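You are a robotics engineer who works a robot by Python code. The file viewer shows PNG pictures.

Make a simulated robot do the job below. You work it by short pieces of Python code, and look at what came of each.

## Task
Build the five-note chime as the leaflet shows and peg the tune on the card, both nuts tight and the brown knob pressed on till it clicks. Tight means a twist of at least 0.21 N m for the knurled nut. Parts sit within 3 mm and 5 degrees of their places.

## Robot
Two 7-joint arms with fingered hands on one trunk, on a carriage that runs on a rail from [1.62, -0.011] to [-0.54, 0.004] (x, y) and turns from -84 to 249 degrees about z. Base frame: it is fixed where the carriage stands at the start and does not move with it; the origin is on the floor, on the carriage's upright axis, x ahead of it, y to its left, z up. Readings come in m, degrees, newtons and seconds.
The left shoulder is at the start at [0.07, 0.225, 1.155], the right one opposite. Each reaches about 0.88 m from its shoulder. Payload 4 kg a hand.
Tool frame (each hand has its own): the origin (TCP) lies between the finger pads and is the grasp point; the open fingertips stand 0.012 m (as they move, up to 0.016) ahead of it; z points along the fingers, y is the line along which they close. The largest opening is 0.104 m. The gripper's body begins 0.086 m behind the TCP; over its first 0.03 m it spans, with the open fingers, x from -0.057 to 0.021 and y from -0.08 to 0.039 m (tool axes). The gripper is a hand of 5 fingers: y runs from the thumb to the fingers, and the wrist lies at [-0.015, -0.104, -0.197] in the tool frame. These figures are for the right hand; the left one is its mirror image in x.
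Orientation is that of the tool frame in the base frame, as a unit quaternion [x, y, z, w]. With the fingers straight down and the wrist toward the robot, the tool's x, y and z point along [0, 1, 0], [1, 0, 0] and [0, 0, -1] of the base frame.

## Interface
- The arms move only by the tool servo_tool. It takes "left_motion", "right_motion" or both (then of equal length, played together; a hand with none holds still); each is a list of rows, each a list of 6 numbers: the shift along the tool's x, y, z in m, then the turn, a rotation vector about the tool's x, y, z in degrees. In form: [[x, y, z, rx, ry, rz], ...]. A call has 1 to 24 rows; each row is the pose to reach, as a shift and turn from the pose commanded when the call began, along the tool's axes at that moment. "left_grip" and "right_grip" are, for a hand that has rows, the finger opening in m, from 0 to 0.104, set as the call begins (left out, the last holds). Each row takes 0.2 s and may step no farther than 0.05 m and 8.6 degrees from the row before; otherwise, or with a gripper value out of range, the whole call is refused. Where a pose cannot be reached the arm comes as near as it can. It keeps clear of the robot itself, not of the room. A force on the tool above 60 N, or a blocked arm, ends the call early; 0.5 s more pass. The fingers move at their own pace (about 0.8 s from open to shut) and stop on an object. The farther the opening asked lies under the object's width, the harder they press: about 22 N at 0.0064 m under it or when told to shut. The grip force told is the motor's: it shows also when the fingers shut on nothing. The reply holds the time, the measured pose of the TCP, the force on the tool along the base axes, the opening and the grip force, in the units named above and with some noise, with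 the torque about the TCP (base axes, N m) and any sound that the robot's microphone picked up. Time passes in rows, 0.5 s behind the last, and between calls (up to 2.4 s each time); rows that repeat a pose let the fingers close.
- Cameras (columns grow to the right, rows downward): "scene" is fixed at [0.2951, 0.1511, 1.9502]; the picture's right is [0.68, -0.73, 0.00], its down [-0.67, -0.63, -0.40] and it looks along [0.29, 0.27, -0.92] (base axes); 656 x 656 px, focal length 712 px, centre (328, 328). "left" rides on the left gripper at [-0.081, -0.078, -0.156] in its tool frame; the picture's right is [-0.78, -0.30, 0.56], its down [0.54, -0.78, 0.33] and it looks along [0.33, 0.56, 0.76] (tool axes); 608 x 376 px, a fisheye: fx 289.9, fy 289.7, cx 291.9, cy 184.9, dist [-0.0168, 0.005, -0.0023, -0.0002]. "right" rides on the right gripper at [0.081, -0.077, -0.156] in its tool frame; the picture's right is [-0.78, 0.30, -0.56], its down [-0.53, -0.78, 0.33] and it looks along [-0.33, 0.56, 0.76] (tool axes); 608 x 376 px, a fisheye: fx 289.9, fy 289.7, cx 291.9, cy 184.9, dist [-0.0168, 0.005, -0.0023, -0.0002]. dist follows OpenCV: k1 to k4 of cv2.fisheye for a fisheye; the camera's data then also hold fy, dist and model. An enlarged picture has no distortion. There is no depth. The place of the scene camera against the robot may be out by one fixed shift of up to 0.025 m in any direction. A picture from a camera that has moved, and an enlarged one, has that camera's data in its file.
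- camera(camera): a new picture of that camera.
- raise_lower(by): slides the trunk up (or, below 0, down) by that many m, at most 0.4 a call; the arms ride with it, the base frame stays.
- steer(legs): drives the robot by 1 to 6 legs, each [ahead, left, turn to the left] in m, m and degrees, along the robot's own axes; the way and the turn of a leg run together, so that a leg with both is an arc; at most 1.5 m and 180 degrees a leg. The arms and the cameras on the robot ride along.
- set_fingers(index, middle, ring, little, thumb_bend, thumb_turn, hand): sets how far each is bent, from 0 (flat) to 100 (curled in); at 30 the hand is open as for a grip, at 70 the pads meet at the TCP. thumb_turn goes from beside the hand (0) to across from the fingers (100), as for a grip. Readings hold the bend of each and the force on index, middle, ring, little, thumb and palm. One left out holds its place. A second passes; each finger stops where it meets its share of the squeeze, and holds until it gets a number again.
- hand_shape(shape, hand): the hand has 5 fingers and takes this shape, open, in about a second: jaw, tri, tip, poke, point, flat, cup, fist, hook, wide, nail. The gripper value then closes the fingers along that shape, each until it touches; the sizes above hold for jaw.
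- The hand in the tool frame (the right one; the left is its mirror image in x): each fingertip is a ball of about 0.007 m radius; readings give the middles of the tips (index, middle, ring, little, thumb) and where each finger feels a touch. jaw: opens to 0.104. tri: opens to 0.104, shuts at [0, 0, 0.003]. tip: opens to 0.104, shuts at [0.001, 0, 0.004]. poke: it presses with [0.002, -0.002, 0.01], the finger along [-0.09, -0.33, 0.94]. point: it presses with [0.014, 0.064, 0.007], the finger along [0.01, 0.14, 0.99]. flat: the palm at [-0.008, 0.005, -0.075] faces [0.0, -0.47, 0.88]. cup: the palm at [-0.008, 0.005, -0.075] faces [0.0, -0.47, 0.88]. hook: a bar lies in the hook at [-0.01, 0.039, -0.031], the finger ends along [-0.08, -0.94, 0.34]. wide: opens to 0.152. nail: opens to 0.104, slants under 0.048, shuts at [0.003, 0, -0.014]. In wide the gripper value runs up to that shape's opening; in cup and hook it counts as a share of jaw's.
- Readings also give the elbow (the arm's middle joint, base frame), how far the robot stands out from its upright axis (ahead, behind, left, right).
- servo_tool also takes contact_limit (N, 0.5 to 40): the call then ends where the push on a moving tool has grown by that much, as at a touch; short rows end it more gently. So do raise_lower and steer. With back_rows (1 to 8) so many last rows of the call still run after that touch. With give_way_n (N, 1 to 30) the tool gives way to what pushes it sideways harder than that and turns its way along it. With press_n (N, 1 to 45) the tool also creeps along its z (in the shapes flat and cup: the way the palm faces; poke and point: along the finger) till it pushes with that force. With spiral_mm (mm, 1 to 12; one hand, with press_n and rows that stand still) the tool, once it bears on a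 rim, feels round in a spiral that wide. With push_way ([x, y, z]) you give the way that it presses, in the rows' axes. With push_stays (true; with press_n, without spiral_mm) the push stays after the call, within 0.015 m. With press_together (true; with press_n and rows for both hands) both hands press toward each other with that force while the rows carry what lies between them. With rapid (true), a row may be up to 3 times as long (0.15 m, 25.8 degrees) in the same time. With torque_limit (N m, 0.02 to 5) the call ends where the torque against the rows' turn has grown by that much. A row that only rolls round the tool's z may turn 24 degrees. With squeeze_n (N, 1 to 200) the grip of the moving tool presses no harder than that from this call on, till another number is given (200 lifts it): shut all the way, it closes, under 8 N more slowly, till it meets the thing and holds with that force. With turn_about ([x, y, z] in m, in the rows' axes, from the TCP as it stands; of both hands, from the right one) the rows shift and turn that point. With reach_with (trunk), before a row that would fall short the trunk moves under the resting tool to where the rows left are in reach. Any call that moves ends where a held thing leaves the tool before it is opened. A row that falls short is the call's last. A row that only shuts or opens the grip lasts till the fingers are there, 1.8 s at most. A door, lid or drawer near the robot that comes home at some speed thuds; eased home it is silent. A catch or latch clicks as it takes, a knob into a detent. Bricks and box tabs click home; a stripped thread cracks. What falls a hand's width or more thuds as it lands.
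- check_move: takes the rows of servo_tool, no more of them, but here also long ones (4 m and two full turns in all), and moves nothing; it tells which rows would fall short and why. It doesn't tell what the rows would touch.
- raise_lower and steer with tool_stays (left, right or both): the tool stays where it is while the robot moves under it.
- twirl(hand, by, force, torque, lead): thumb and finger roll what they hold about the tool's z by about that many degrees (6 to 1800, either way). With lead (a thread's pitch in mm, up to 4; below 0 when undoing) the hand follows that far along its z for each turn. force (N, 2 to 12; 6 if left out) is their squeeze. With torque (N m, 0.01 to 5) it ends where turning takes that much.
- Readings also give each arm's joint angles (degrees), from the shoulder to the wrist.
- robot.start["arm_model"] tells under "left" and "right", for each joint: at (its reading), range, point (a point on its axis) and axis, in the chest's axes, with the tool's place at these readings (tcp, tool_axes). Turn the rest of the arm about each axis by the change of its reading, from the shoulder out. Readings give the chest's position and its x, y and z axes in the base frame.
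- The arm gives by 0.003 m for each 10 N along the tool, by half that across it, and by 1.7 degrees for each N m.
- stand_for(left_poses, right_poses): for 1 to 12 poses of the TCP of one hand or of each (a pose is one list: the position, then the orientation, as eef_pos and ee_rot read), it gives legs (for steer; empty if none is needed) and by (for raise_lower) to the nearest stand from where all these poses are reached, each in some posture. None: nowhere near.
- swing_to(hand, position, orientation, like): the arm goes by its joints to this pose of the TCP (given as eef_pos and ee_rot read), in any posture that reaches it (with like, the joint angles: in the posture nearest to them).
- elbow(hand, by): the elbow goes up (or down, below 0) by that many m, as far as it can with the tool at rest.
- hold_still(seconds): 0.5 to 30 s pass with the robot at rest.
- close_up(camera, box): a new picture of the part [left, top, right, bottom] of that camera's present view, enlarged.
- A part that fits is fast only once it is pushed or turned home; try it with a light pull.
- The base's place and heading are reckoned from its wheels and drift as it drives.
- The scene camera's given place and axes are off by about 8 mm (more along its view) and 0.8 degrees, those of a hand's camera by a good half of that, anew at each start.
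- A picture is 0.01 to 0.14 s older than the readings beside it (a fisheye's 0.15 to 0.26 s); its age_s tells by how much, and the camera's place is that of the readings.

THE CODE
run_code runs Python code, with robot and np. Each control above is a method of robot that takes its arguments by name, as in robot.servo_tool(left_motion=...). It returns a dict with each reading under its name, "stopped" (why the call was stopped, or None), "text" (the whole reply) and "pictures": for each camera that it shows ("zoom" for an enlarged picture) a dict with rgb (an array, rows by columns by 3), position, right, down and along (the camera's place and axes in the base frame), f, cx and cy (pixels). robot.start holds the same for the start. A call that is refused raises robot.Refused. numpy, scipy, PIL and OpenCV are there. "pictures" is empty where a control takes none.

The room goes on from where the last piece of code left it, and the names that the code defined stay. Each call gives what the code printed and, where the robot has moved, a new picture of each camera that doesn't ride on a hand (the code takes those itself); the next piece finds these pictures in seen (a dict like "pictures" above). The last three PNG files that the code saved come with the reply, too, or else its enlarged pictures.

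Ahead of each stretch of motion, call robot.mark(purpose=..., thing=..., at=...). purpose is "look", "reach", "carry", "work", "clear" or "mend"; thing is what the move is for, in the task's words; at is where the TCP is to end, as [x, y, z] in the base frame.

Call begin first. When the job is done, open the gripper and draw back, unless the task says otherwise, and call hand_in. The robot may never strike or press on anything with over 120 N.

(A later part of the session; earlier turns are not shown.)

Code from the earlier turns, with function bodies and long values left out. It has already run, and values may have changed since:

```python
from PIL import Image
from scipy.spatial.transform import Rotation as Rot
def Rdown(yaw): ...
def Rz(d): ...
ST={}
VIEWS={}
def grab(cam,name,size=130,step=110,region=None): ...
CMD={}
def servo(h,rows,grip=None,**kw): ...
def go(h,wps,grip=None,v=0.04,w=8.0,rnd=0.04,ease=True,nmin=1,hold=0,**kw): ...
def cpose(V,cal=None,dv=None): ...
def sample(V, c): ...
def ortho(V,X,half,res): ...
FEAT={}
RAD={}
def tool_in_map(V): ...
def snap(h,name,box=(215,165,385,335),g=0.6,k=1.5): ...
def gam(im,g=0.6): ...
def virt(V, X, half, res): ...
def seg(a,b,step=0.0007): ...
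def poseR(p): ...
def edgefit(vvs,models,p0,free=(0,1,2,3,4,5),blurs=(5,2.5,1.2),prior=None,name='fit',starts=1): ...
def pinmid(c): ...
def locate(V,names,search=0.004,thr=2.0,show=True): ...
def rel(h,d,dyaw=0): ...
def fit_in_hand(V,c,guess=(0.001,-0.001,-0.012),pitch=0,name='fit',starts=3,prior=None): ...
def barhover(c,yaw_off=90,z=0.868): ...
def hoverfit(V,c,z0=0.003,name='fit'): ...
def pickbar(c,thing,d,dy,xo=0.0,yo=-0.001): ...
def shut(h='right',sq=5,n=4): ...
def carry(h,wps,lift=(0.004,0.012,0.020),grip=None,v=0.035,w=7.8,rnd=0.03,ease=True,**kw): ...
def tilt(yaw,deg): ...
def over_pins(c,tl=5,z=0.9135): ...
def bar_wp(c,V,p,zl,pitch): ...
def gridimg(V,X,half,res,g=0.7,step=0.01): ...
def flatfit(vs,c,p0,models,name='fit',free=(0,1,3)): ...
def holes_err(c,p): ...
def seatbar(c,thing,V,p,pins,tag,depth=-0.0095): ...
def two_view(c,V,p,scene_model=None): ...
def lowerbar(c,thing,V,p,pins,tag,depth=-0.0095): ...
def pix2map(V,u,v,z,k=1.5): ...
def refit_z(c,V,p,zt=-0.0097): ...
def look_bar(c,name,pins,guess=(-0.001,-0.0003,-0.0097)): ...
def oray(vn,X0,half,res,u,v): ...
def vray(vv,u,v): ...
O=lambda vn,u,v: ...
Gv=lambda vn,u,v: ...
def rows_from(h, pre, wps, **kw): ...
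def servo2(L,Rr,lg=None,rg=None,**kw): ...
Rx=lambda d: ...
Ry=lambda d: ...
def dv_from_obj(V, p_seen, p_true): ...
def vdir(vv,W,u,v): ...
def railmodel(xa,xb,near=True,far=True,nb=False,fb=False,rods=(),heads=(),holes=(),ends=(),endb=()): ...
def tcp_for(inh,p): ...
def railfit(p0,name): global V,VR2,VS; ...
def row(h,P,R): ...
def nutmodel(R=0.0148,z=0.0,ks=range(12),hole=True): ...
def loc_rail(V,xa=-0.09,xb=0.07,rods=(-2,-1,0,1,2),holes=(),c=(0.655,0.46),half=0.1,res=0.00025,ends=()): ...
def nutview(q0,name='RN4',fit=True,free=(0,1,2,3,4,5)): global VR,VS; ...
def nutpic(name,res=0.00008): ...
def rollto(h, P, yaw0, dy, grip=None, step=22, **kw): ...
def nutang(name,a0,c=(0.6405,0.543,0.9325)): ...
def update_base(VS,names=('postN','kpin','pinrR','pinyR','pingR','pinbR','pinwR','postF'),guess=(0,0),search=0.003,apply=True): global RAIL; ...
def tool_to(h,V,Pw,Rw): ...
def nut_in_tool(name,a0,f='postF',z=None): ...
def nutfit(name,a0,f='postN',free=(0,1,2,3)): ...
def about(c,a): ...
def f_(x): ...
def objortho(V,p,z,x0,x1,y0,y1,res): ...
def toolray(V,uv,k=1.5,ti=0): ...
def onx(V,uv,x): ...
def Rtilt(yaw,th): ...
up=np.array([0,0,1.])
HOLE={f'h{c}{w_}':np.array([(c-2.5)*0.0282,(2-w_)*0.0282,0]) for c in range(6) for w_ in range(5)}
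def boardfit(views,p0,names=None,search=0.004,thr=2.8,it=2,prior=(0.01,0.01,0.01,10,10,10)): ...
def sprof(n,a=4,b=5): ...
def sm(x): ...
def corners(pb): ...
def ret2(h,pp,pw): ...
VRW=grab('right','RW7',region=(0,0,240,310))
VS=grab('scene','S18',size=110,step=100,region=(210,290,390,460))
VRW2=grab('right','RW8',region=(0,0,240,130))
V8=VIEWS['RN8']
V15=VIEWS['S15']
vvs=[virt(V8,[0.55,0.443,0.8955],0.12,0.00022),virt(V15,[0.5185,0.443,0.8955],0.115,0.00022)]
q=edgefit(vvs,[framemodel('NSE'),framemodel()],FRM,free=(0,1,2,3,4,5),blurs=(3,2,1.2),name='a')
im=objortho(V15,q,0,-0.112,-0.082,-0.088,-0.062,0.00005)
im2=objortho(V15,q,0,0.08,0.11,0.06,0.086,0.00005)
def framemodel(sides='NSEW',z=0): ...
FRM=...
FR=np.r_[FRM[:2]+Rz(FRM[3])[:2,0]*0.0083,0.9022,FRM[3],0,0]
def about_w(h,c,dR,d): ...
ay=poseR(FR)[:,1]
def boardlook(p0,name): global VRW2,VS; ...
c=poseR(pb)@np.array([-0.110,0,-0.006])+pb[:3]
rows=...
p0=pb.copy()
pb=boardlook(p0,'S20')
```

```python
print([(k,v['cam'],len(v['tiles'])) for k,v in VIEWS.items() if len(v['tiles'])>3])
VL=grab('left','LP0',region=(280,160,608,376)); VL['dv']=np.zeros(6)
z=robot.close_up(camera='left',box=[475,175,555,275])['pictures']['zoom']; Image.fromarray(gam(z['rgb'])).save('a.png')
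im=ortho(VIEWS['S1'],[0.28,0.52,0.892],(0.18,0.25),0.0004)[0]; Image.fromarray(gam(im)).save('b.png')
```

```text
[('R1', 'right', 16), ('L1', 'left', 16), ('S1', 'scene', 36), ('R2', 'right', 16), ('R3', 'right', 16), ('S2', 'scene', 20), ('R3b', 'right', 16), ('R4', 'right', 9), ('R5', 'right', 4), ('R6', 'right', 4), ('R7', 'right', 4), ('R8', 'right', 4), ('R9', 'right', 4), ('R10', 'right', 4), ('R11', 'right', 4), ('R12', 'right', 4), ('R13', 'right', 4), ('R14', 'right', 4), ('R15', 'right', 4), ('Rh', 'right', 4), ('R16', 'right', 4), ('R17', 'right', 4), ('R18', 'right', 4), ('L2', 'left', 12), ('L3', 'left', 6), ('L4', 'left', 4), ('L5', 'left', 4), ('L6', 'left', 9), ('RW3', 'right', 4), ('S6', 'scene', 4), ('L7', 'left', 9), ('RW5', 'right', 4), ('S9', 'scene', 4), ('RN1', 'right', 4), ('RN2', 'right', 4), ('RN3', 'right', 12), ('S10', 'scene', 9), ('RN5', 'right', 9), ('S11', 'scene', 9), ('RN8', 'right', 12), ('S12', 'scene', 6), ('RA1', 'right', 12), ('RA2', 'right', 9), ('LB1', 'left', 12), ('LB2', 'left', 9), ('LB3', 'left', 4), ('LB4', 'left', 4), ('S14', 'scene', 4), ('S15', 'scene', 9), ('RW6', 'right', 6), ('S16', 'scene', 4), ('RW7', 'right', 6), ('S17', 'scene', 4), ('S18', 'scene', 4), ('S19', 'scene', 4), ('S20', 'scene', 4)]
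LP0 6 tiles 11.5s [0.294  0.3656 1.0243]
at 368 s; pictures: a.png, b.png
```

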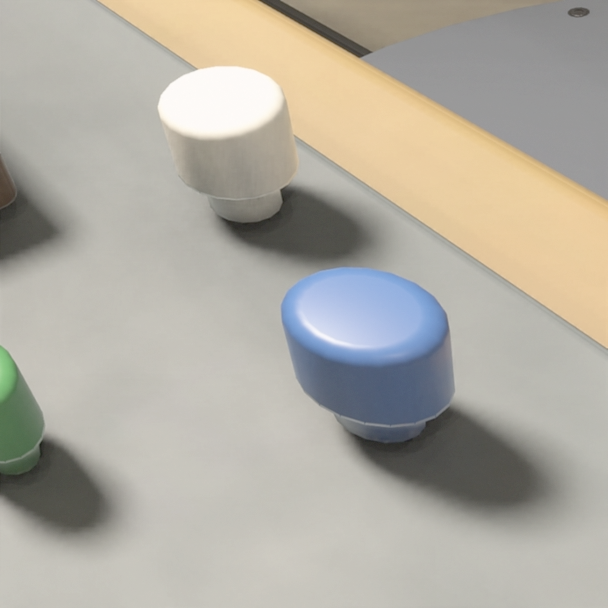

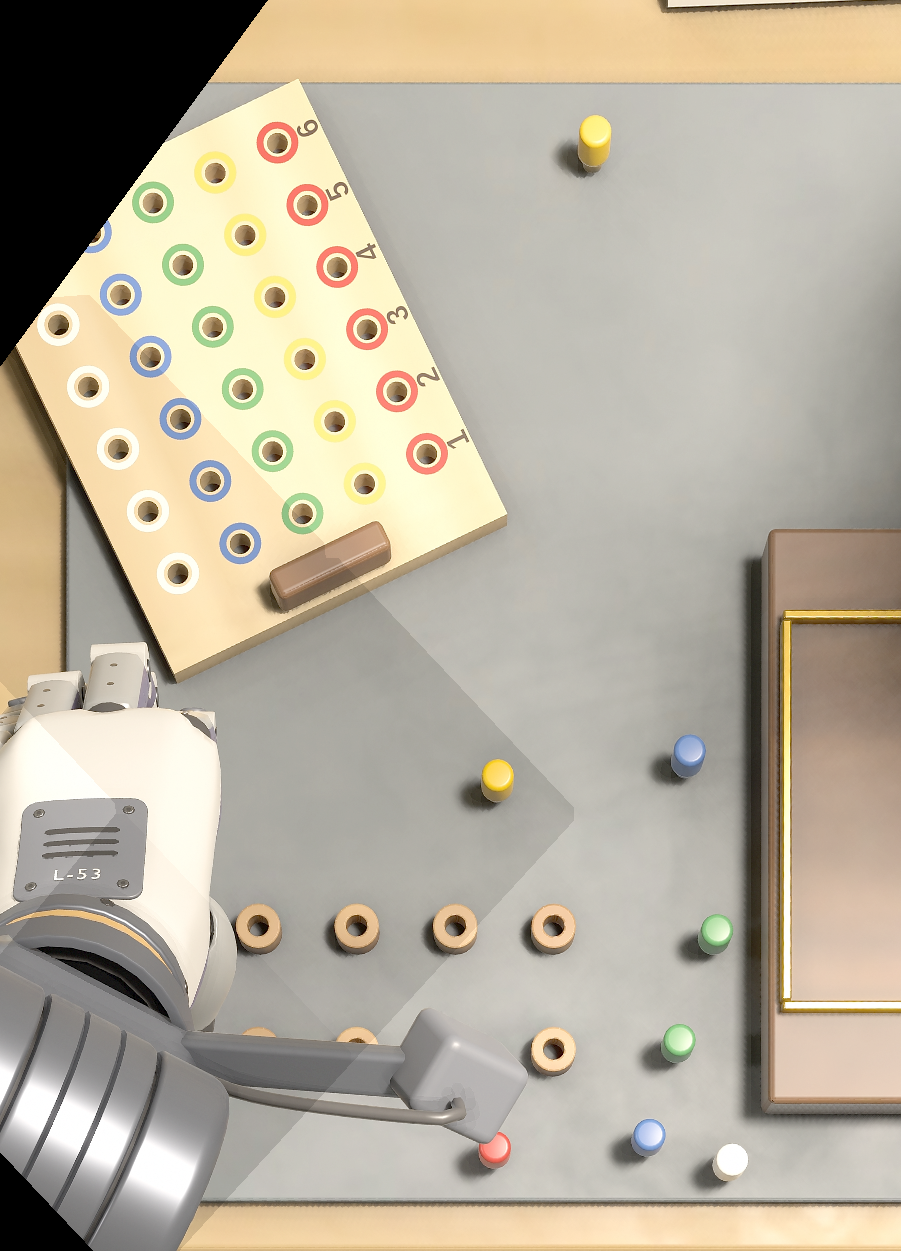

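```python
PEG={'yF':(0.338,0.7184),'yN':(0.2988,0.4604),'b1':(0.3756,0.470),'g1':(0.3864,0.398),'g2':(0.3716,0.3544),'b2':(0.3596,0.316),'w1':(0.3928,0.3064),'r1':(0.298,0.3112),'r2':(0.15,0.385),'w2':(0.13,0.455)}
PEG={k:np.r_[v,0.892] for k,v in PEG.items()}
def sidepic(V_,X,half=0.025,res=0.0001):
    # picture with world z upright
    P,R=cpose(V_); a=np.array(X)-P; D=np.linalg.norm(a); a/=D
    rt=np.cross(a,[0,0,1.]); rt/=np.linalg.norm(rt); dn=np.cross(a,rt); M=np.array([rt,dn,a]).T; f=D/res; n=int(half/res)
    gx,gy=np.meshgrid(np.arange(-n,n+1)/f,np.arange(-n,n+1)/f)
    img,ok=sample(V_,np.stack([gx,gy,np.ones_like(gx)],-1)@M.T@R)
    return dict(img=img,ok=ok,P=P,M=M,f=f,n=n,el=np.degrees(np.arcsin(-a[2])))
out=[]
for vn,k in (('LB2','yF'),('LB3','yF'),('LP0','w1'),('RA2','g2')):
    vv=sidepic(VIEWS[vn],PEG[k]-[0,0,0.016],0.02,0.0001); print(vn,vv['el']); out.append(gam(vv['img']))
Image.fromarray(np.hstack(out)).save('a.png')
```

```text
LB2 26.04957842763996
LB3 22.87587935275267
LP0 52.18207404687696
RA2 36.51926013487093
at 368 s; pictures: a.png
```

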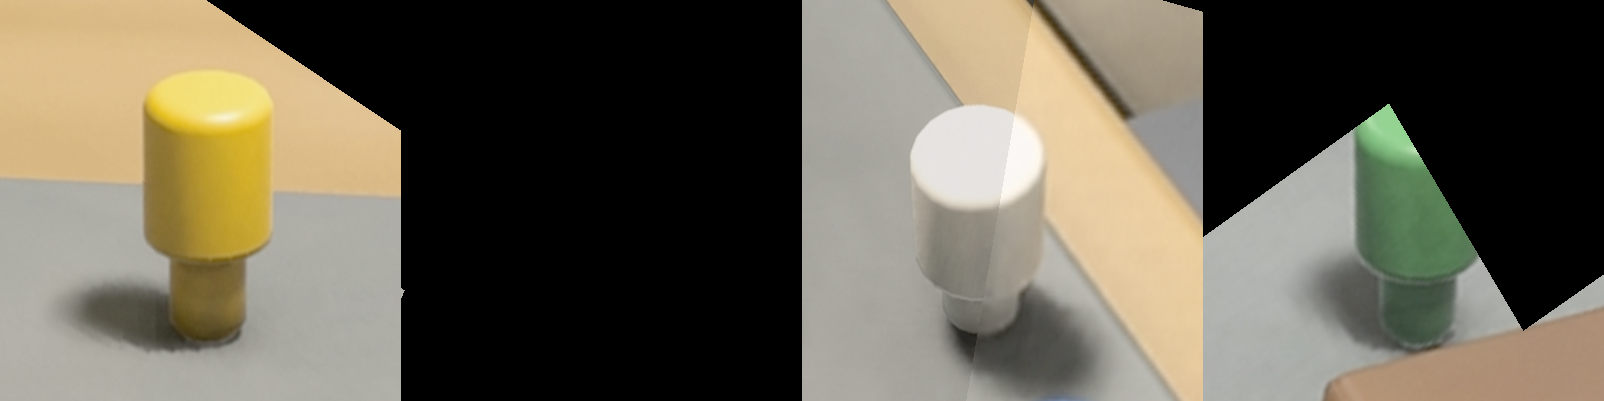

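```python
PH,PT,PRH,PRS=0.0153,0.0262,0.00645,0.0038
def pegmodel(V_,X,parts='tsbSB',step=0.0003):
    P,_=cpose(V_); v=P-(np.array(X[:3])-[0,0,0.013]); v/=np.linalg.norm(v); ph=np.arctan2(v[1],v[0]); el=np.arcsin(v[2]); m=[]
    def tor(R,rr,z,a0,a1):
        a=ph+np.radians(np.linspace(a0,a1,max(8,int(np.radians(a1-a0)*(R+rr)/step))))
        b=np.arctan(-(np.cos(a)*v[0]+np.sin(a)*v[1])/v[2])
        p=np.c_[(R+rr*np.cos(b))*np.cos(a),(R+rr*np.cos(b))*np.sin(a),z+rr*np.sin(b)]
        t=np.gradient(p,axis=0); return np.c_[p,t/np.linalg.norm(t,axis=1,keepdims=True)]
    if 't' in parts: m.append(tor(PRH-0.0015,0.0015,-0.0015,95,265))
    if 'b' in parts: m.append(tor(PRH-0.0006,0.0006,-PH+0.0006,-85,85))
    hid=(PRH-PRS)*np.tan(el)*1.9
    if 'B' in parts and (PRH-PRS)*np.tan(el)<0.009: m.append(tor(PRS-0.001,0.001,-PT+0.001,-75,75))
    for s_ in (1,-1):
        d=np.array([np.cos(ph+s_*np.pi/2),np.sin(ph+s_*np.pi/2),0])
        if 's' in parts: m.append(seg(d*PRH+[0,0,-0.002],d*PRH+[0,0,-PH+0.001],step=step*1.3))
        if 'S' in parts and hid<0.0085: m.append(seg(d*PRS+[0,0,-PH-hid-0.0005],d*PRS+[0,0,-PT+0.001],step=step))
    return np.vstack(m)
def pegfit(views,X,free=(0,1),parts='tsbSB',name='c',blurs=(10,5,2.5,1.3),starts=2,prior=None,half=0.02):
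    X=np.r_[X,0,0,0][:6]
    vvs=[sidepic(v_,X[:3]-[0,0,0.013],half,0.00012) for v_ in views]
    pp=[parts]*len(views) if isinstance(parts,str) else parts
    return edgefit(vvs,[pegmodel(v_,X,p_) for v_,p_ in zip(views,pp)],X,free=free,blurs=blurs,name=name,starts=starts,prior=prior)
S1=VIEWS['S1']; ims=[]
for k in ['yF','yN','b1','g1','g2','b2','w1','r1']:
    X=PEG[k].copy(); d=X-cpose(S1)[0]; X=X+d*(0.8862-X[2])/d[2]
    q=pegfit([S1],X,parts='tsb',half=0.014); PEG[k]=q[:3]; ims.append(np.array(Image.open('c.png')))
Image.fromarray(np.hstack(ims)).resize((1500,188)).save('c.png')
q=pegfit([S1,VIEWS['LB2']],PEG['yF'],free=(0,1,2),parts=['tsb','tsbSB'],name='d')
HW=lambda c,w_: poseR(FR)@HOLE[f'h{c}{w_}']+FR[:3]
for yw in (90,):
    for nm,X in [(k,PEG[k]) for k in PEG]+[('h04',HW(0,4)),('h34',HW(3,4)),('h53',HW(5,3)),('h40',HW(4,0))]:
        rr=robot.check_move(left_motion=[[float(x) for x in row('left',(0.39,0.45,0.97),Rdown(45))],[float(x) for x in row('left',np.r_[X[:2],0.95],Rdown(yw))],[float(x) for x in row('left',np.r_[X[:2],0.883 if nm[0]!='h' else 0.914],Rdown(yw))]])
        print(yw,nm,rr['text'].split('\n')[0][:200])
```

```text
fit [0.3383 0.7215 0.8862] [0. 0. 0.] score 4.66
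fit [0.2989 0.4619 0.8862] [0. 0. 0.] score 5.38
fit [0.3763 0.472  0.8862] [0. 0. 0.] score 4.46
fit [0.3872 0.3997 0.8862] [0. 0. 0.] score 5.17
fit [0.3722 0.3556 0.8862] [0. 0. 0.] score 5.54
fit [0.3601 0.3174 0.8862] [0. 0. 0.] score 5.76
fit [0.3933 0.3073 0.8862] [0. 0. 0.] score 5.14
fit [0.2978 0.3123 0.8862] [0. 0. 0.] score 5.04
fit [0.3383 0.7214 0.8863] [0. 0. 0.] score 4.18
90 yF every row is in reach
90 yN every row is in reach
90 b1 every row is in reach
90 g1 every row is in reach
90 g2 every row is in reach
90 b2 every row is in reach
90 w1 every row is in reach
90 r1 every row is in reach
90 r2 every row is in reach
90 w2 every row is in reach
90 h04 every row is in reach
90 h34 every row is in reach
90 h53 every row is in reach
90 h40 every row is in reach
at 368 s; pictures: scene, c.png, d.png
```

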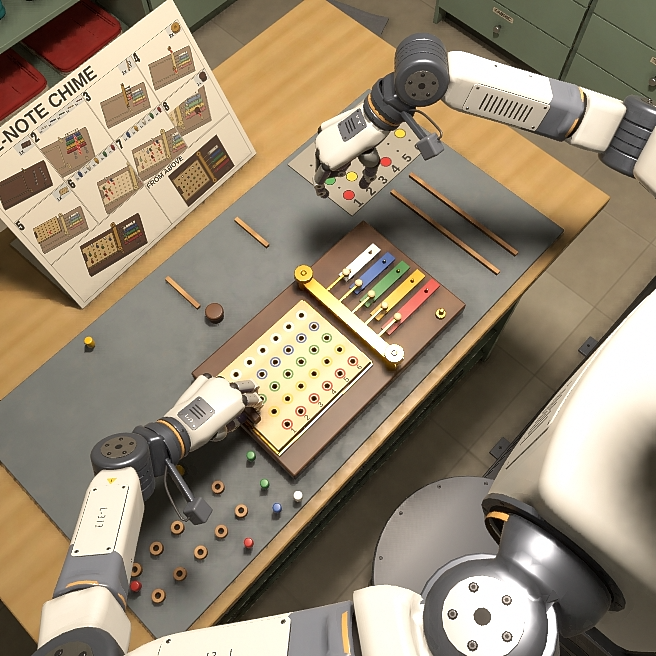

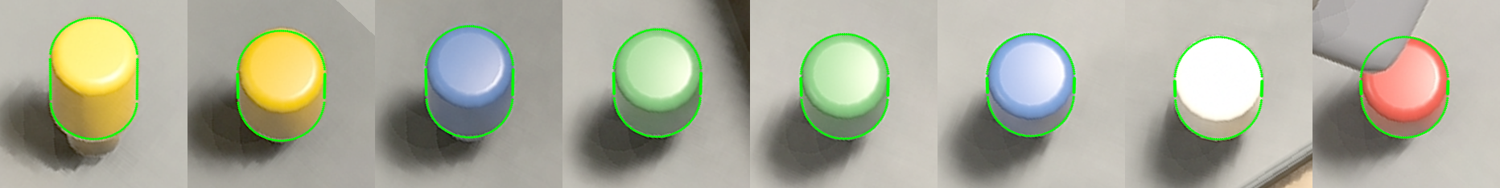

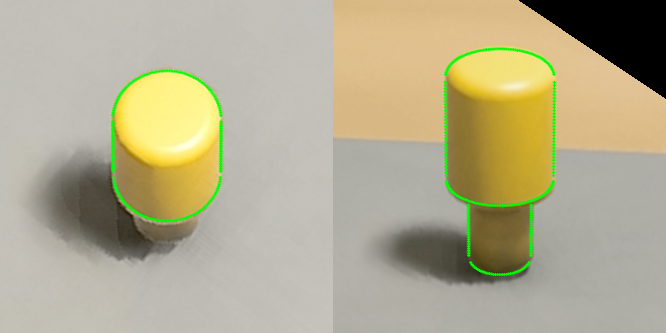

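```python
robot.mark(purpose='clear',thing='peg board',at=[0.42,0.448,0.95])
R90=Rdown(90)
P0,R0=CMD['left']
hv=np.r_[PEG['b1'][:2]+[0.0,-0.001],0.904]
rows=[np.zeros(6),np.zeros(6)]+rows_from('left',(0.003,0.011,0.024),[((0.395,0.46,0.96),Rtilt(40,12)),(hv+[0,0,0.03],Rdown(84)),(hv,R90)],v=0.025,w=8,rnd=0.02)
print(len(rows))
r=servo('left',rows,grip=0.025)
print(r['left_fingertips'])
p0=FR.copy()
VS=grab('scene','S21',size=110,step=100,region=(210,290,390,460)); VS['dv']=VIEWS['S6']['dv']
VRW=grab('right','RW9',region=(0,0,240,310))
locate(VRW,['postN','postF','pinrR','pinyR','pingR','pinbR','pinwR','pinwL'],thr=2.3,show=False)
pb=boardfit([VRW,VS],FR,search=0.004,it=2,thr=3.0); corners(pb)
for c in ['left','right']:
    p_=robot.camera(camera=c)['pictures'][c]
    im=Image.fromarray(gam(p_['rgb'])); im=im.resize((im.width*2,im.height*2),Image.LANCZOS); im.save(c+'.png')
```

```text
21
t373.2 left pos [0.377  0.4701 0.9025] yaw 90.00 tilt [-0.34 -0.11] F [-0.2, 0.4, -0.3] T [-0.01, 0.0, 0.0] open 0.0261 gf 0.0 ff [0.1, 0.0, 0.1, 0.0, 0.0, 0.1] stop: None
   extra {"left joints allow a turn about the tool's z of": [50.0, -110.0]}
[[-0.0089, 0.0191, 0.0036], [0.0092, 0.0196, 0.0032], [0.0244, -0.0072, -0.0559], [0.037, -0.0079, -0.0619], [0.0, -0.0196, 0.0032]]
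S21 4 tiles 4.8s [0.2951 0.1511 1.9502]
RW9 6 tiles 10.0s [0.7865 0.4506 1.1753]
locate {'postN': 0.1, 'postF': 0.08, 'pinrR': 0.04, 'pinyR': 0.16, 'pingR': 0.06, 'pinbR': 0.04, 'pinwR': 0.06, 'pinwL': 0.14} dv [-0.8  0.4 -0.5] [ 0.06 -0.08 -0.03]
board [0.5259 0.443  0.902 ] [-1.12 -0.18 -0.01] 33 res [0.12 0.22]
(-0.1068, -0.0755) [-0.4  0.9 -0.6]
(-0.1068, 0.0755) [-0.2  0.9 -0.6]
(0.0902, -0.0755) [-0.4  0.6  0.1]
(0.0902, 0.0755) [-0.2  0.6  0. ]
at 373 s; pictures: scene, sh.png, left.png, right.png
```

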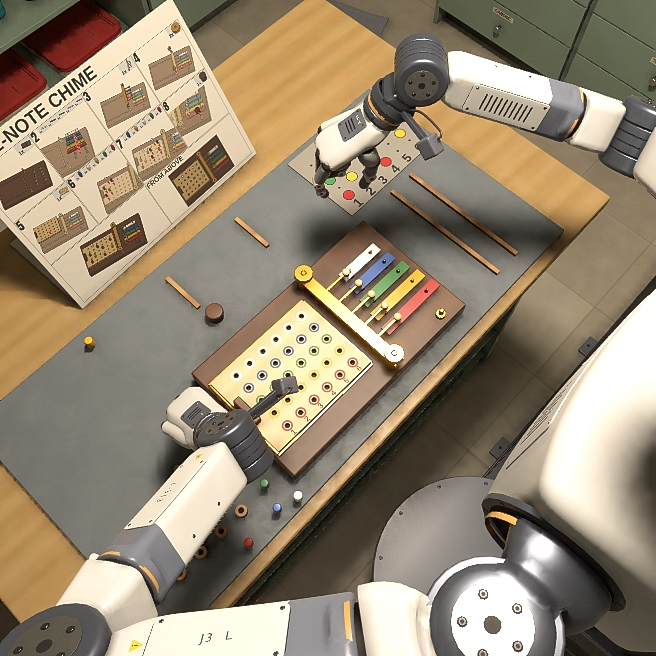

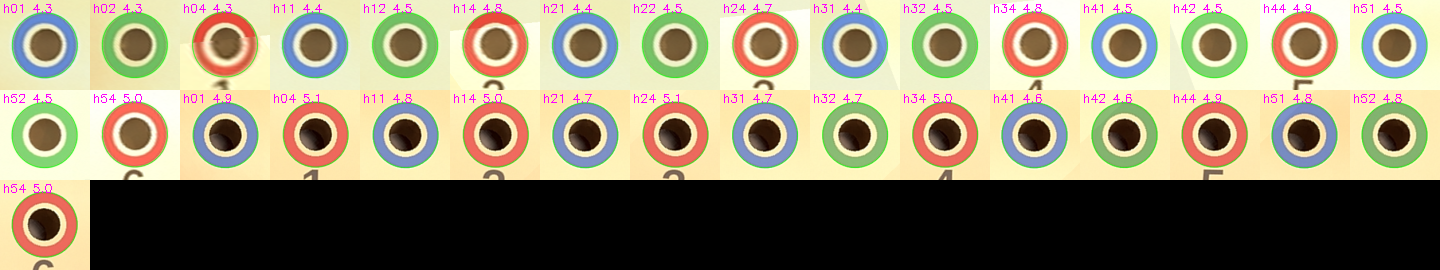

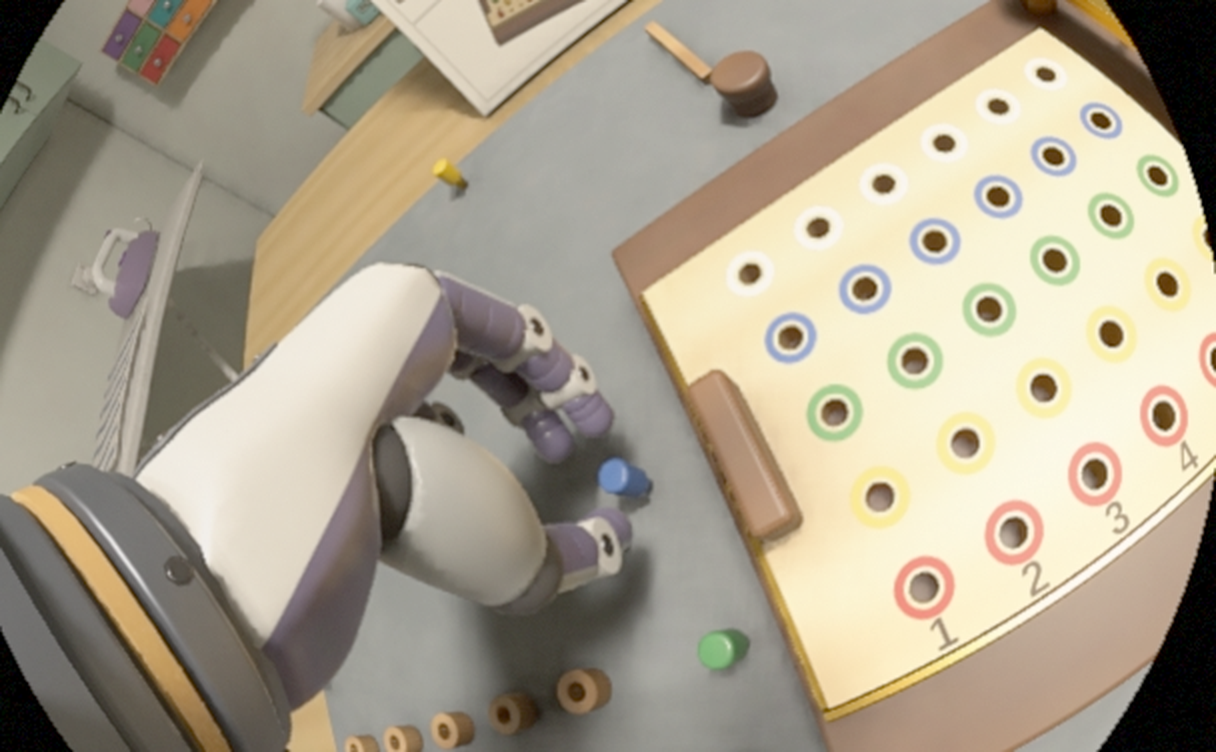

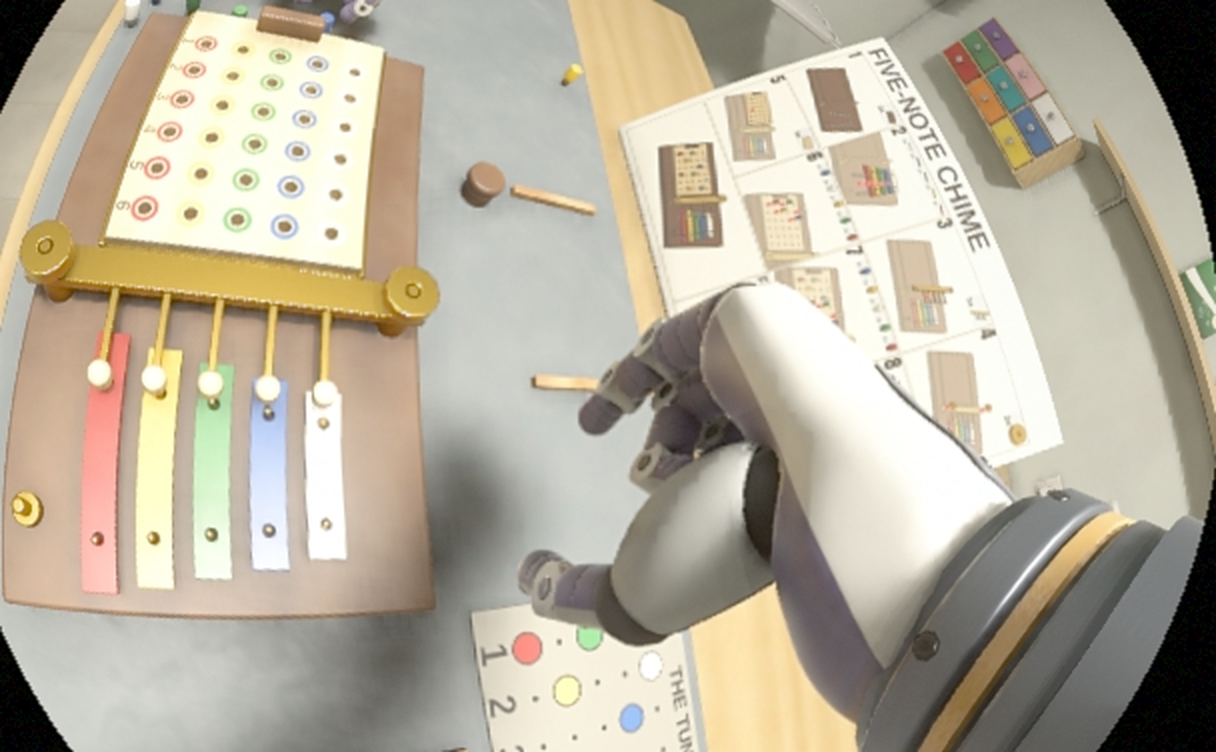

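```python
BRD=pb.copy()
for f in HOLE: FEAT[f]=poseR(BRD)@HOLE[f]+BRD[:3]; RAD[f]=0.0085
RINGS=[f for f in HOLE if f[2] in '124']
VL=grab('left','LP1',region=(270,100,510,340))
locate(VL,RINGS,thr=3.0,show=False)
q=pegfit([VL],PEG['b1']); print(q[:3]-PEG['b1'])
PIN=np.array([0,0.0022,-0.002])
Pa,Ra=tool_to('left',VL,q[:3]-R90@PIN,R90); print(Pa,CMD['left'][0])
robot.mark(purpose='reach',thing='blue peg',at=[float(x) for x in Pa])
r=go('left',[(Pa,Ra)],v=0.008,w=2,squeeze_n=8)
def peg_in_tool(name,dv,X,free=(0,1),parts='tsbSB'):
    v_=snap('left',name,[255,185,355,285]); v_['dv']=dv; Pm,Rm=tool_in_map(v_)
    q=pegfit([v_],X,free=free,parts=parts); c=Rm.T@(q[:3]-Pm); print('peg in tool',np.round(c*1000,1)); return c,q,v_
c,q2,v_=peg_in_tool('LP2',VL['dv'],q[:3])
```

```text
LP1 4 tiles 5.8s [0.4575 0.3939 1.059 ]
locate {'h01': 0.06, 'h02': 0.03, 'h04': 0.08, 'h11': 0.01, 'h12': 0.04, 'h21': 0.03} dv [-1.  -2.   1.6] [-0.03  0.01 -0.15]
fit [0.3763 0.472  0.8862] [0. 0. 0.] score 4.50
[ 0.0001 -0.      0.    ]
[0.3769 0.4726 0.8828] [0.3763 0.471  0.904 ]
t374.7 left pos [0.3782 0.4712 0.8812] yaw 90.00 tilt [0.   0.11] F [0.6, -0.1, 0.1] T [0.03, -0.01, -0.02] open 0.0261 gf 0.1 ff [0.0, 0.0, 0.0, 0.0, 0.1, 0.0] stop: None
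   extra {"left joints allow a turn about the tool's z of": [60.0, -120.0]}
fit [0.3762 0.472  0.8862] [0. 0. 0.] score 4.17
peg in tool [ 0.9  3.1 -2.5]
at 375 s; pictures: scene, snap.png, c.png
```

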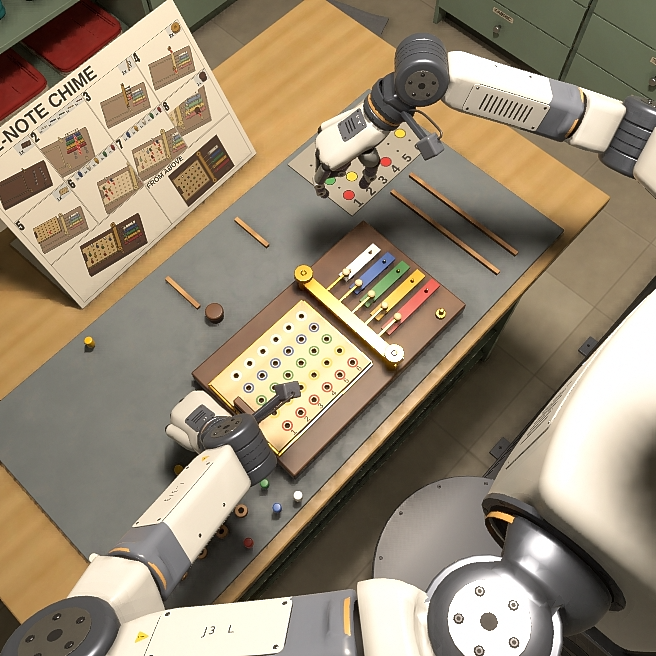

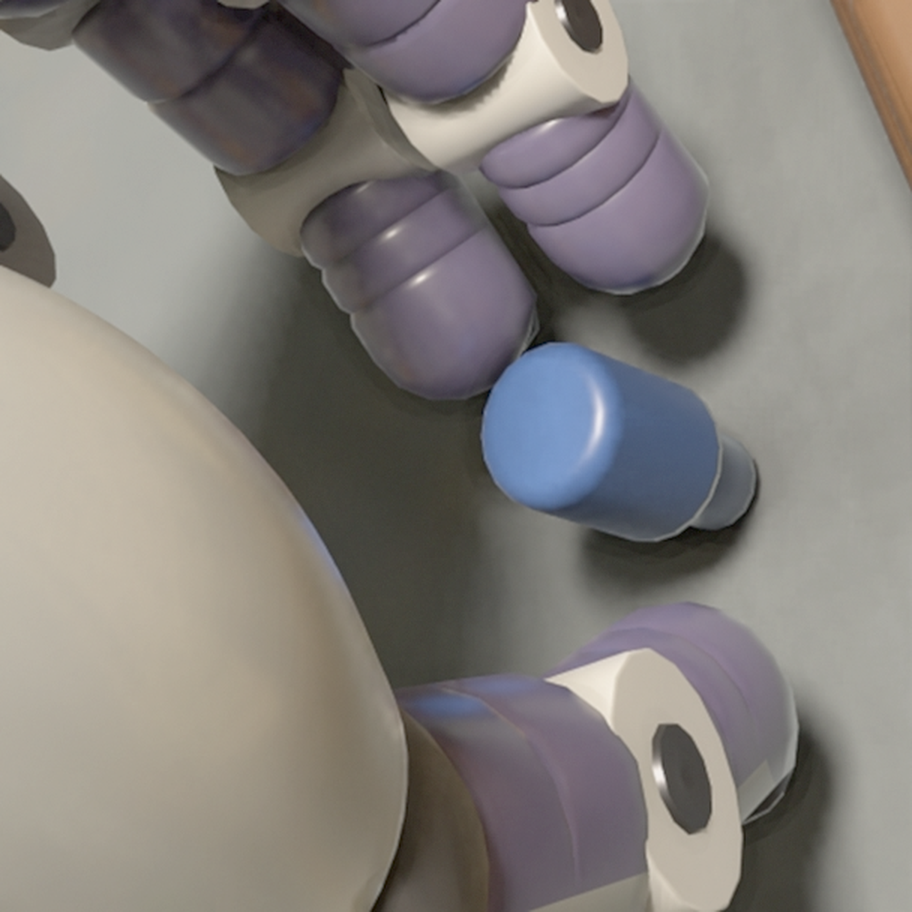

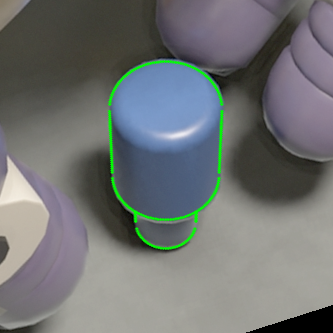

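```python
r=servo('left',[np.r_[(c-PIN)*0.8,0,0,0]]*3,grip=0.0,squeeze_n=8)
print(r['left_fingertips'])
c,q2,v_=peg_in_tool('LP3',VL['dv'],q[:3],free=(0,1,4,5))
```

```text
t375.8 left pos [0.3779 0.4738 0.8821] yaw 90.00 tilt [0.11 0.11] F [1.0, -0.5, 0.2] T [-0.03, 0.03, 0.0] open 0.0049 gf 1.4 ff [1.1, 0.7, 0.0, 0.0, 1.3, 0.1] stop: None
   extra {'left_mean force': [0.05, -0.1, 0.09], 'left_touch': [[-0.0052, 0.0032, 0.0052], [0.0039, 0.0034, 0.0042], None, None, [-0.0001, -0.0075, 0.003]], 'right_mean force': [-0.08, -0.06, -0.05], "left joints allow a turn about the tool's z of": [60.0, -120.0]}
[[-0.0088, 0.007, 0.0053], [0.0094, 0.0092, 0.0033], [0.0244, -0.0072, -0.0559], [0.037, -0.0079, -0.0619], [0.0001, -0.0142, 0.0027]]
fit [0.3742 0.4719 0.8862] [ 0.   -5.12 -0.4 ] score 4.22
peg in tool [ 1.3  0.4 -3.7]
at 376 s; pictures: scene, snap.png, c.png
```

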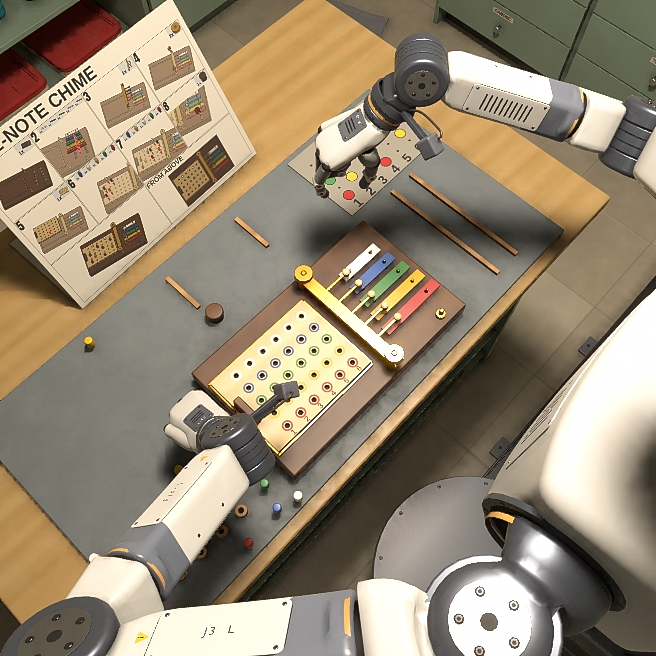

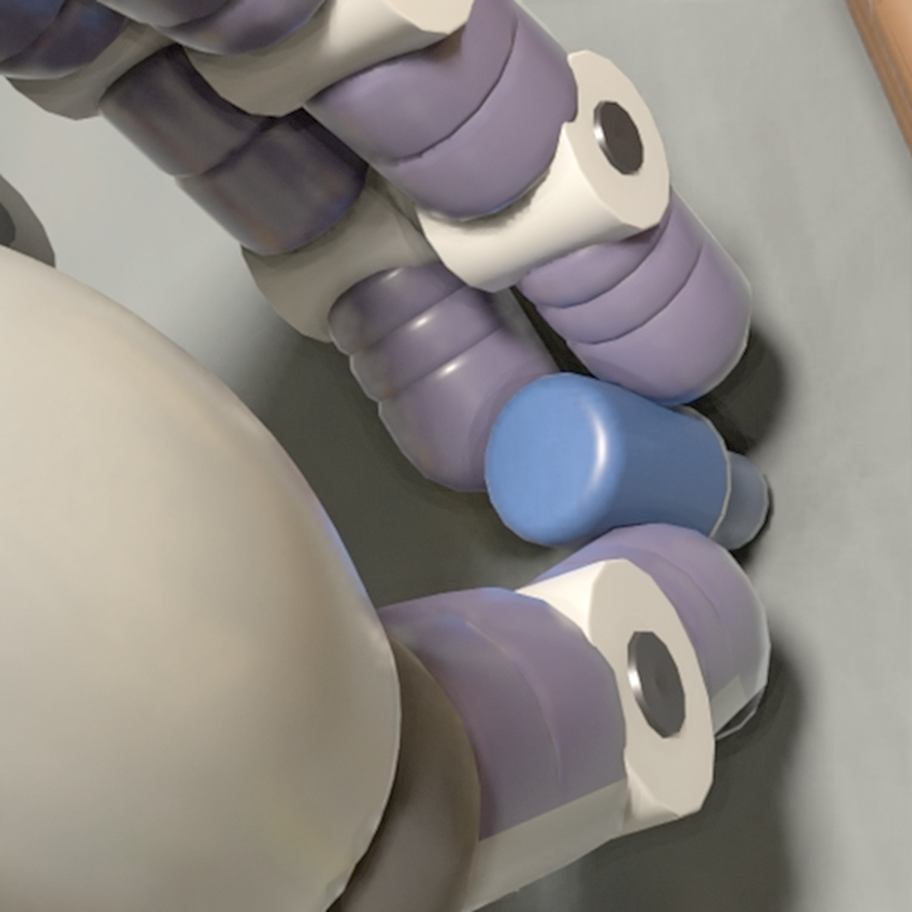

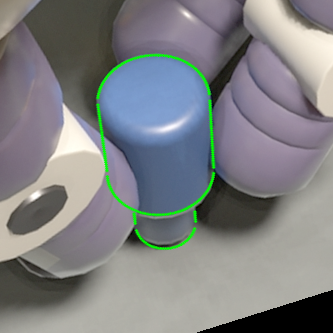

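```python
def hole(c,w_): return FEAT[f'h{c}{w_}']
OFF=np.array([0.0006,0.0006,-0.0012])      # command minus map
tg=hole(2,1)+np.array([0,0,PT+0.005])-R90@np.array([0,0,-0.003])+OFF
robot.mark(purpose='carry',thing='blue peg',at=[float(x) for x in tg-up*0.016])
P0,R0=CMD['left']
rows=[np.zeros(6)]+rows_from('left',(0.003,0.012,0.028),[(np.r_[P0[:2]+[0.004,0],0.965],R90),(np.r_[tg[:2]-[0.02,0],0.962],R90),(tg,R90)],v=0.03,w=8,rnd=0.025)
print(len(rows))
r=servo('left',rows); print(r['left_fingertips'])
def peglook(X,name,nright=True):
    global VL,VRP
    VL=grab('left',name,region=(250,130,490,340))
    locate(VL,RINGS,thr=3.0,show=False,search=0.004)
    Pm,Rm=tool_in_map(VL); X0=Pm+Rm@np.array([0,0,-0.003])
    # right camera: one enlarged picture around the peg
    VRP=grab('right','RP',region=(40,0,240,130)); locate(VRP,RINGS,thr=3.0,show=False,search=0.003)
    return X0
X0=peglook(tg,'LP4')
Image.fromarray(np.hstack([gam(sidepic(v_,X0-[0,0,0.016],0.03,0.0001)['img']) for v_ in (VL,VRP)])).save('a.png')
```

```text
15
t379.4 left pos [0.5131 0.4723 0.9265] yaw 90.00 tilt [-0.11  0.  ] F [-0.1, 0.0, -0.8] T [0.0, -0.01, 0.0] open 0.0032 gf 8.0 ff [6.6, 4.7, 0.0, 0.0, 6.8, 0.0] stop: None
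   extra {'left_touch': [[-0.0042, 0.0026, 0.0038], [0.0057, 0.0052, 0.0038], None, None, [0.001, -0.0068, 0.0033]], "left joints allow a turn about the tool's z of": [70.0, -100.0]}
[[-0.0075, 0.006, 0.0044], [0.009, 0.0082, 0.0031], [0.0251, -0.0039, -0.0661], [0.0361, -0.0066, -0.0697], [-0.0005, -0.0124, 0.0032]]
LP4 4 tiles 8.4s [0.5945 0.3943 1.0832]
locate {'h12': 0.02, 'h22': 0.02, 'h31': 0.02, 'h32': 0.02, 'h34': 0.03, 'h41': 0.04, 'h42': 0.04, 'h44': 0.07, 'h51': 0.05, 'h52': 0.04, 'h54': 0.01} dv [ 0.  -0.2 -0.1] [-0.   -0.02  0.21]
RP 2 tiles 4.8s [0.7866 0.4506 1.1753]
locate {'h01': 0.06, 'h14': 0.04, 'h22': 0.0, 'h24': 0.01, 'h31': 0.03, 'h32': 0.01, 'h34': 0.04, 'h41': 0.03, 'h42': 0.05, 'h44': 0.03, 'h51': 0.04, 'h52': 0.03, 'h54': 0.05} dv [-0.5  0.9  0.3] [-0.02 -0.13 -0.02]
at 379 s; pictures: scene, a.png
```

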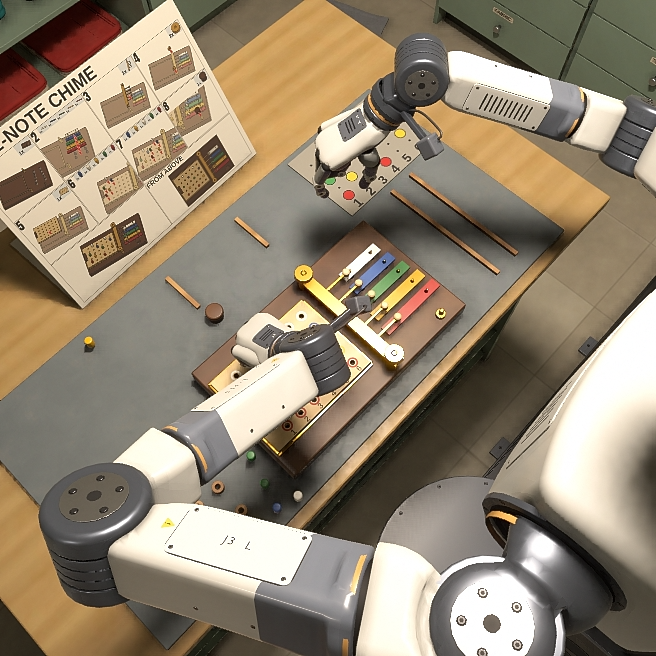

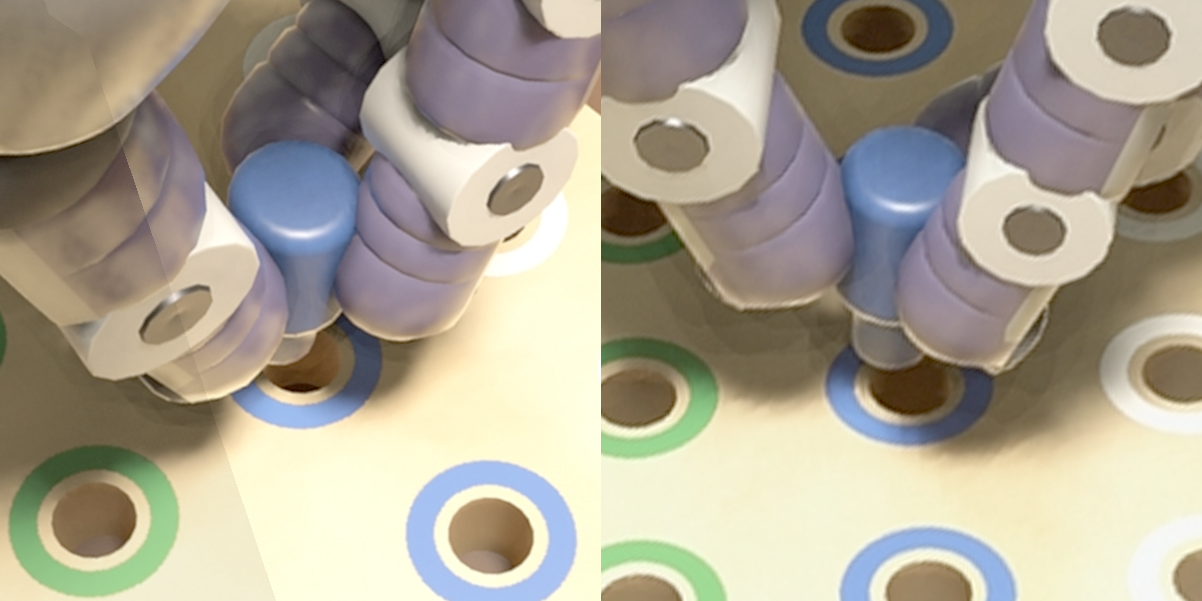

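```python
def pegpose(X0,hl,tilt=(0,0),starts=4):
    q=pegfit([VL,VRP],np.r_[X0,0,tilt],free=(0,1,2,4,5),parts='tsbSB',blurs=(9,5,2.5,1.3),starts=starts,prior=(0.006,0.006,0.004,1,12,12))
    q=pegfit([VL,VRP],q,free=(0,1,2,4,5),parts='tsbSB',blurs=(2.5,1.3),starts=1)
    tip=q[:3]+poseR(q)@np.array([0,0,-PT]); Pm,Rm=tool_in_map(VL)
    print('tip - hole',np.round((tip-hl)*1000,1),'top in tool',np.round(Rm.T@(q[:3]-Pm)*1000,1))
    Image.open('c.png').resize((1332,666),Image.LANCZOS).save('c.png')
    return q,tip
q,tip=pegpose(X0,hole(2,1),tilt=(0,-3))
```

```text
fit [0.5124 0.471  0.9324] [ 0.    3.39 -3.31] score 2.86
fit [0.5124 0.471  0.9324] [ 0.    3.43 -3.3 ] score 2.86
tip - hole [-1.5 -2.   4.4] top in tool [ 0.8  0.5 -4.3]
at 379 s; pictures: c.png
```

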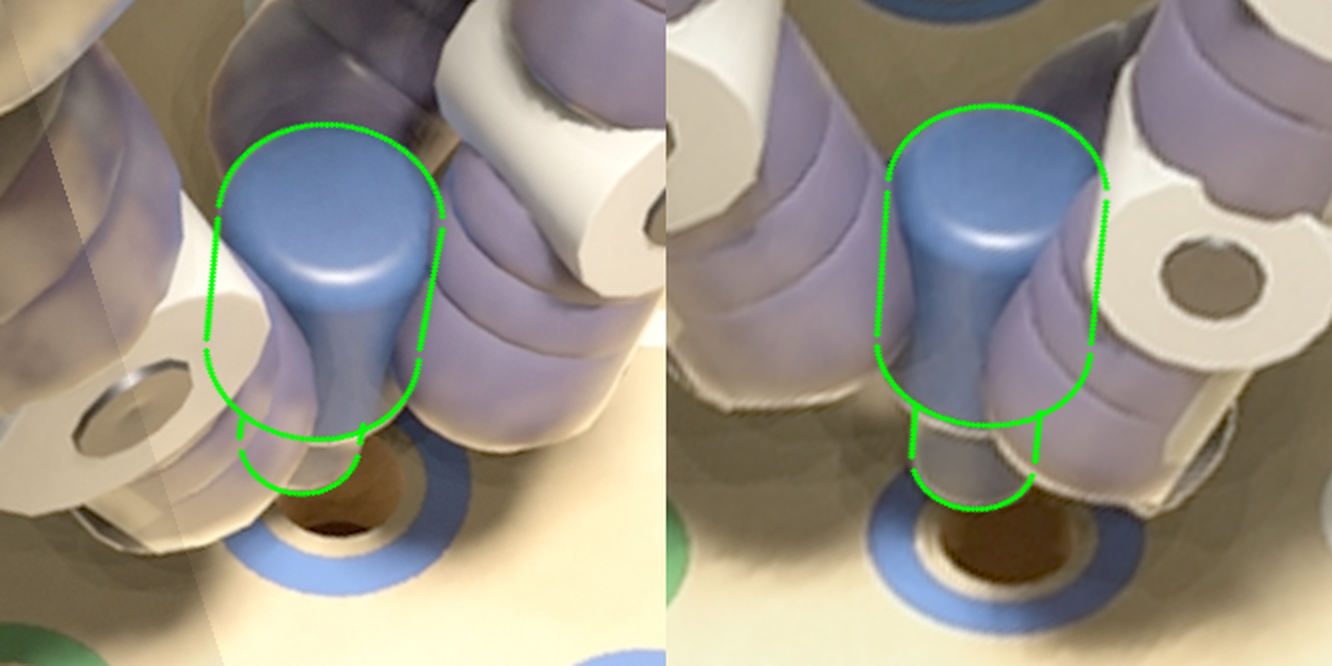

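```python
def insert(q,hl,depth=0.0112,lim=3,k=0.85):
    tip=q[:3]+poseR(q)@np.array([0,0,-PT])
    dR=Rot.from_rotvec(-k*Rot.from_matrix(poseR(q)).as_rotvec()).as_matrix()
    P0,R0=CMD['left']; h0=tip[2]-hl[2]; rows=[]
    rv=Rot.from_matrix(dR).as_rotvec()
    steps=[(0.45,h0-0.15*(h0-0.002)),(0.9,h0-0.55*(h0-0.002)),(1,0.002),(1,0.0005),(1,-0.0015),(1,-0.0045),(1,-0.0075),(1,-0.0097),(1,-depth)]
    for s_,z in steps:
        Rk=Rot.from_rotvec(rv*s_).as_matrix(); T=np.r_[tip[:2]+(hl[:2]-tip[:2])*s_,hl[2]+z]
        rows.append(row('left',T+Rk@(P0-tip),Rk@R0))
    z0=ST['left_eef_pos'][2]
    r=servo('left',rows,contact_limit=lim); print('went down %.1f of %.1f'%((z0-r['left_eef_pos'][2])*1000,(h0+0.0109)*1000))
    return r
r=insert(q,hole(2,1))
def pegcheck(hl,name):
    global VL,VRP
    VL=grab('left',name,region=(250,130,490,340)); locate(VL,RINGS,thr=3.0,show=False,search=0.004)
    VRP=grab('right','RP',region=(40,0,240,130)); locate(VRP,RINGS,thr=3.0,show=False,search=0.003)
    q=pegfit([VL,VRP],hl+[0,0,PH+0.001],free=(0,1,2),parts='t',blurs=(9,5,2.5,1.3),starts=3); print('top - seated',np.round((q[:3]-hl-[0,0,PH])*1000,1))
    Image.open('c.png').resize((1332,666),Image.LANCZOS).save('c.png')
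pegcheck(hole(2,1),'LP5')
```

```text
t382.0 left pos [0.5144 0.4728 0.9137] yaw 90.07 tilt [ 2.52 -2.98] F [-0.8, 1.4, 1.0] T [0.02, -0.02, 0.04] open 0.0021 gf 8.1 ff [6.4, 4.5, 0.0, 0.0, 7.2, 0.1] stop: stopped in row 9 (left hand): the force on the tool changed by as much as was asked; the commanded pose now lies on the row's line, as far along as the tool got
   extra {'left_touch': [[-0.0046, 0.0031, 0.0042], [0.0053, 0.0049, 0.0042], None, None, [0.0004, -0.0068, 0.0042]], "left joints allow a turn about the tool's z of": [360.0, -100.0], 'stopped in row 9 (left hand)': "the force on the tool changed by as much as was asked; the commanded pose now lies on the row's line, as far along as the tool got"}
went down 12.8 of 15.3
LP5 4 tiles 7.6s [0.5891 0.3876 1.0683]
locate {'h22': 0.01, 'h31': 0.03, 'h32': 0.03, 'h41': 0.04, 'h42': 0.03, 'h44': 0.06, 'h51': 0.06, 'h52': 0.05, 'h54': 0.02} dv [-1.2 -0.2  0.6] [0.01 0.   0.2 ]
RP 2 tiles 4.7s [0.7866 0.4505 1.1752]
locate {'h01': 0.07, 'h14': 0.05, 'h22': 0.08, 'h24': 0.02, 'h31': 0.02, 'h32': 0.0, 'h34': 0.03, 'h41': 0.03, 'h42': 0.05, 'h44': 0.03, 'h51': 0.04, 'h52': 0.03, 'h54': 0.04} dv [-0.5  1.2  0.2] [-0.03 -0.13 -0.04]
fit [0.5129 0.4713 0.9178] [0. 0. 0.] score 3.84
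top - seated [ 0.5 -0.2  0.6]
at 382 s; pictures: scene, c.png
```

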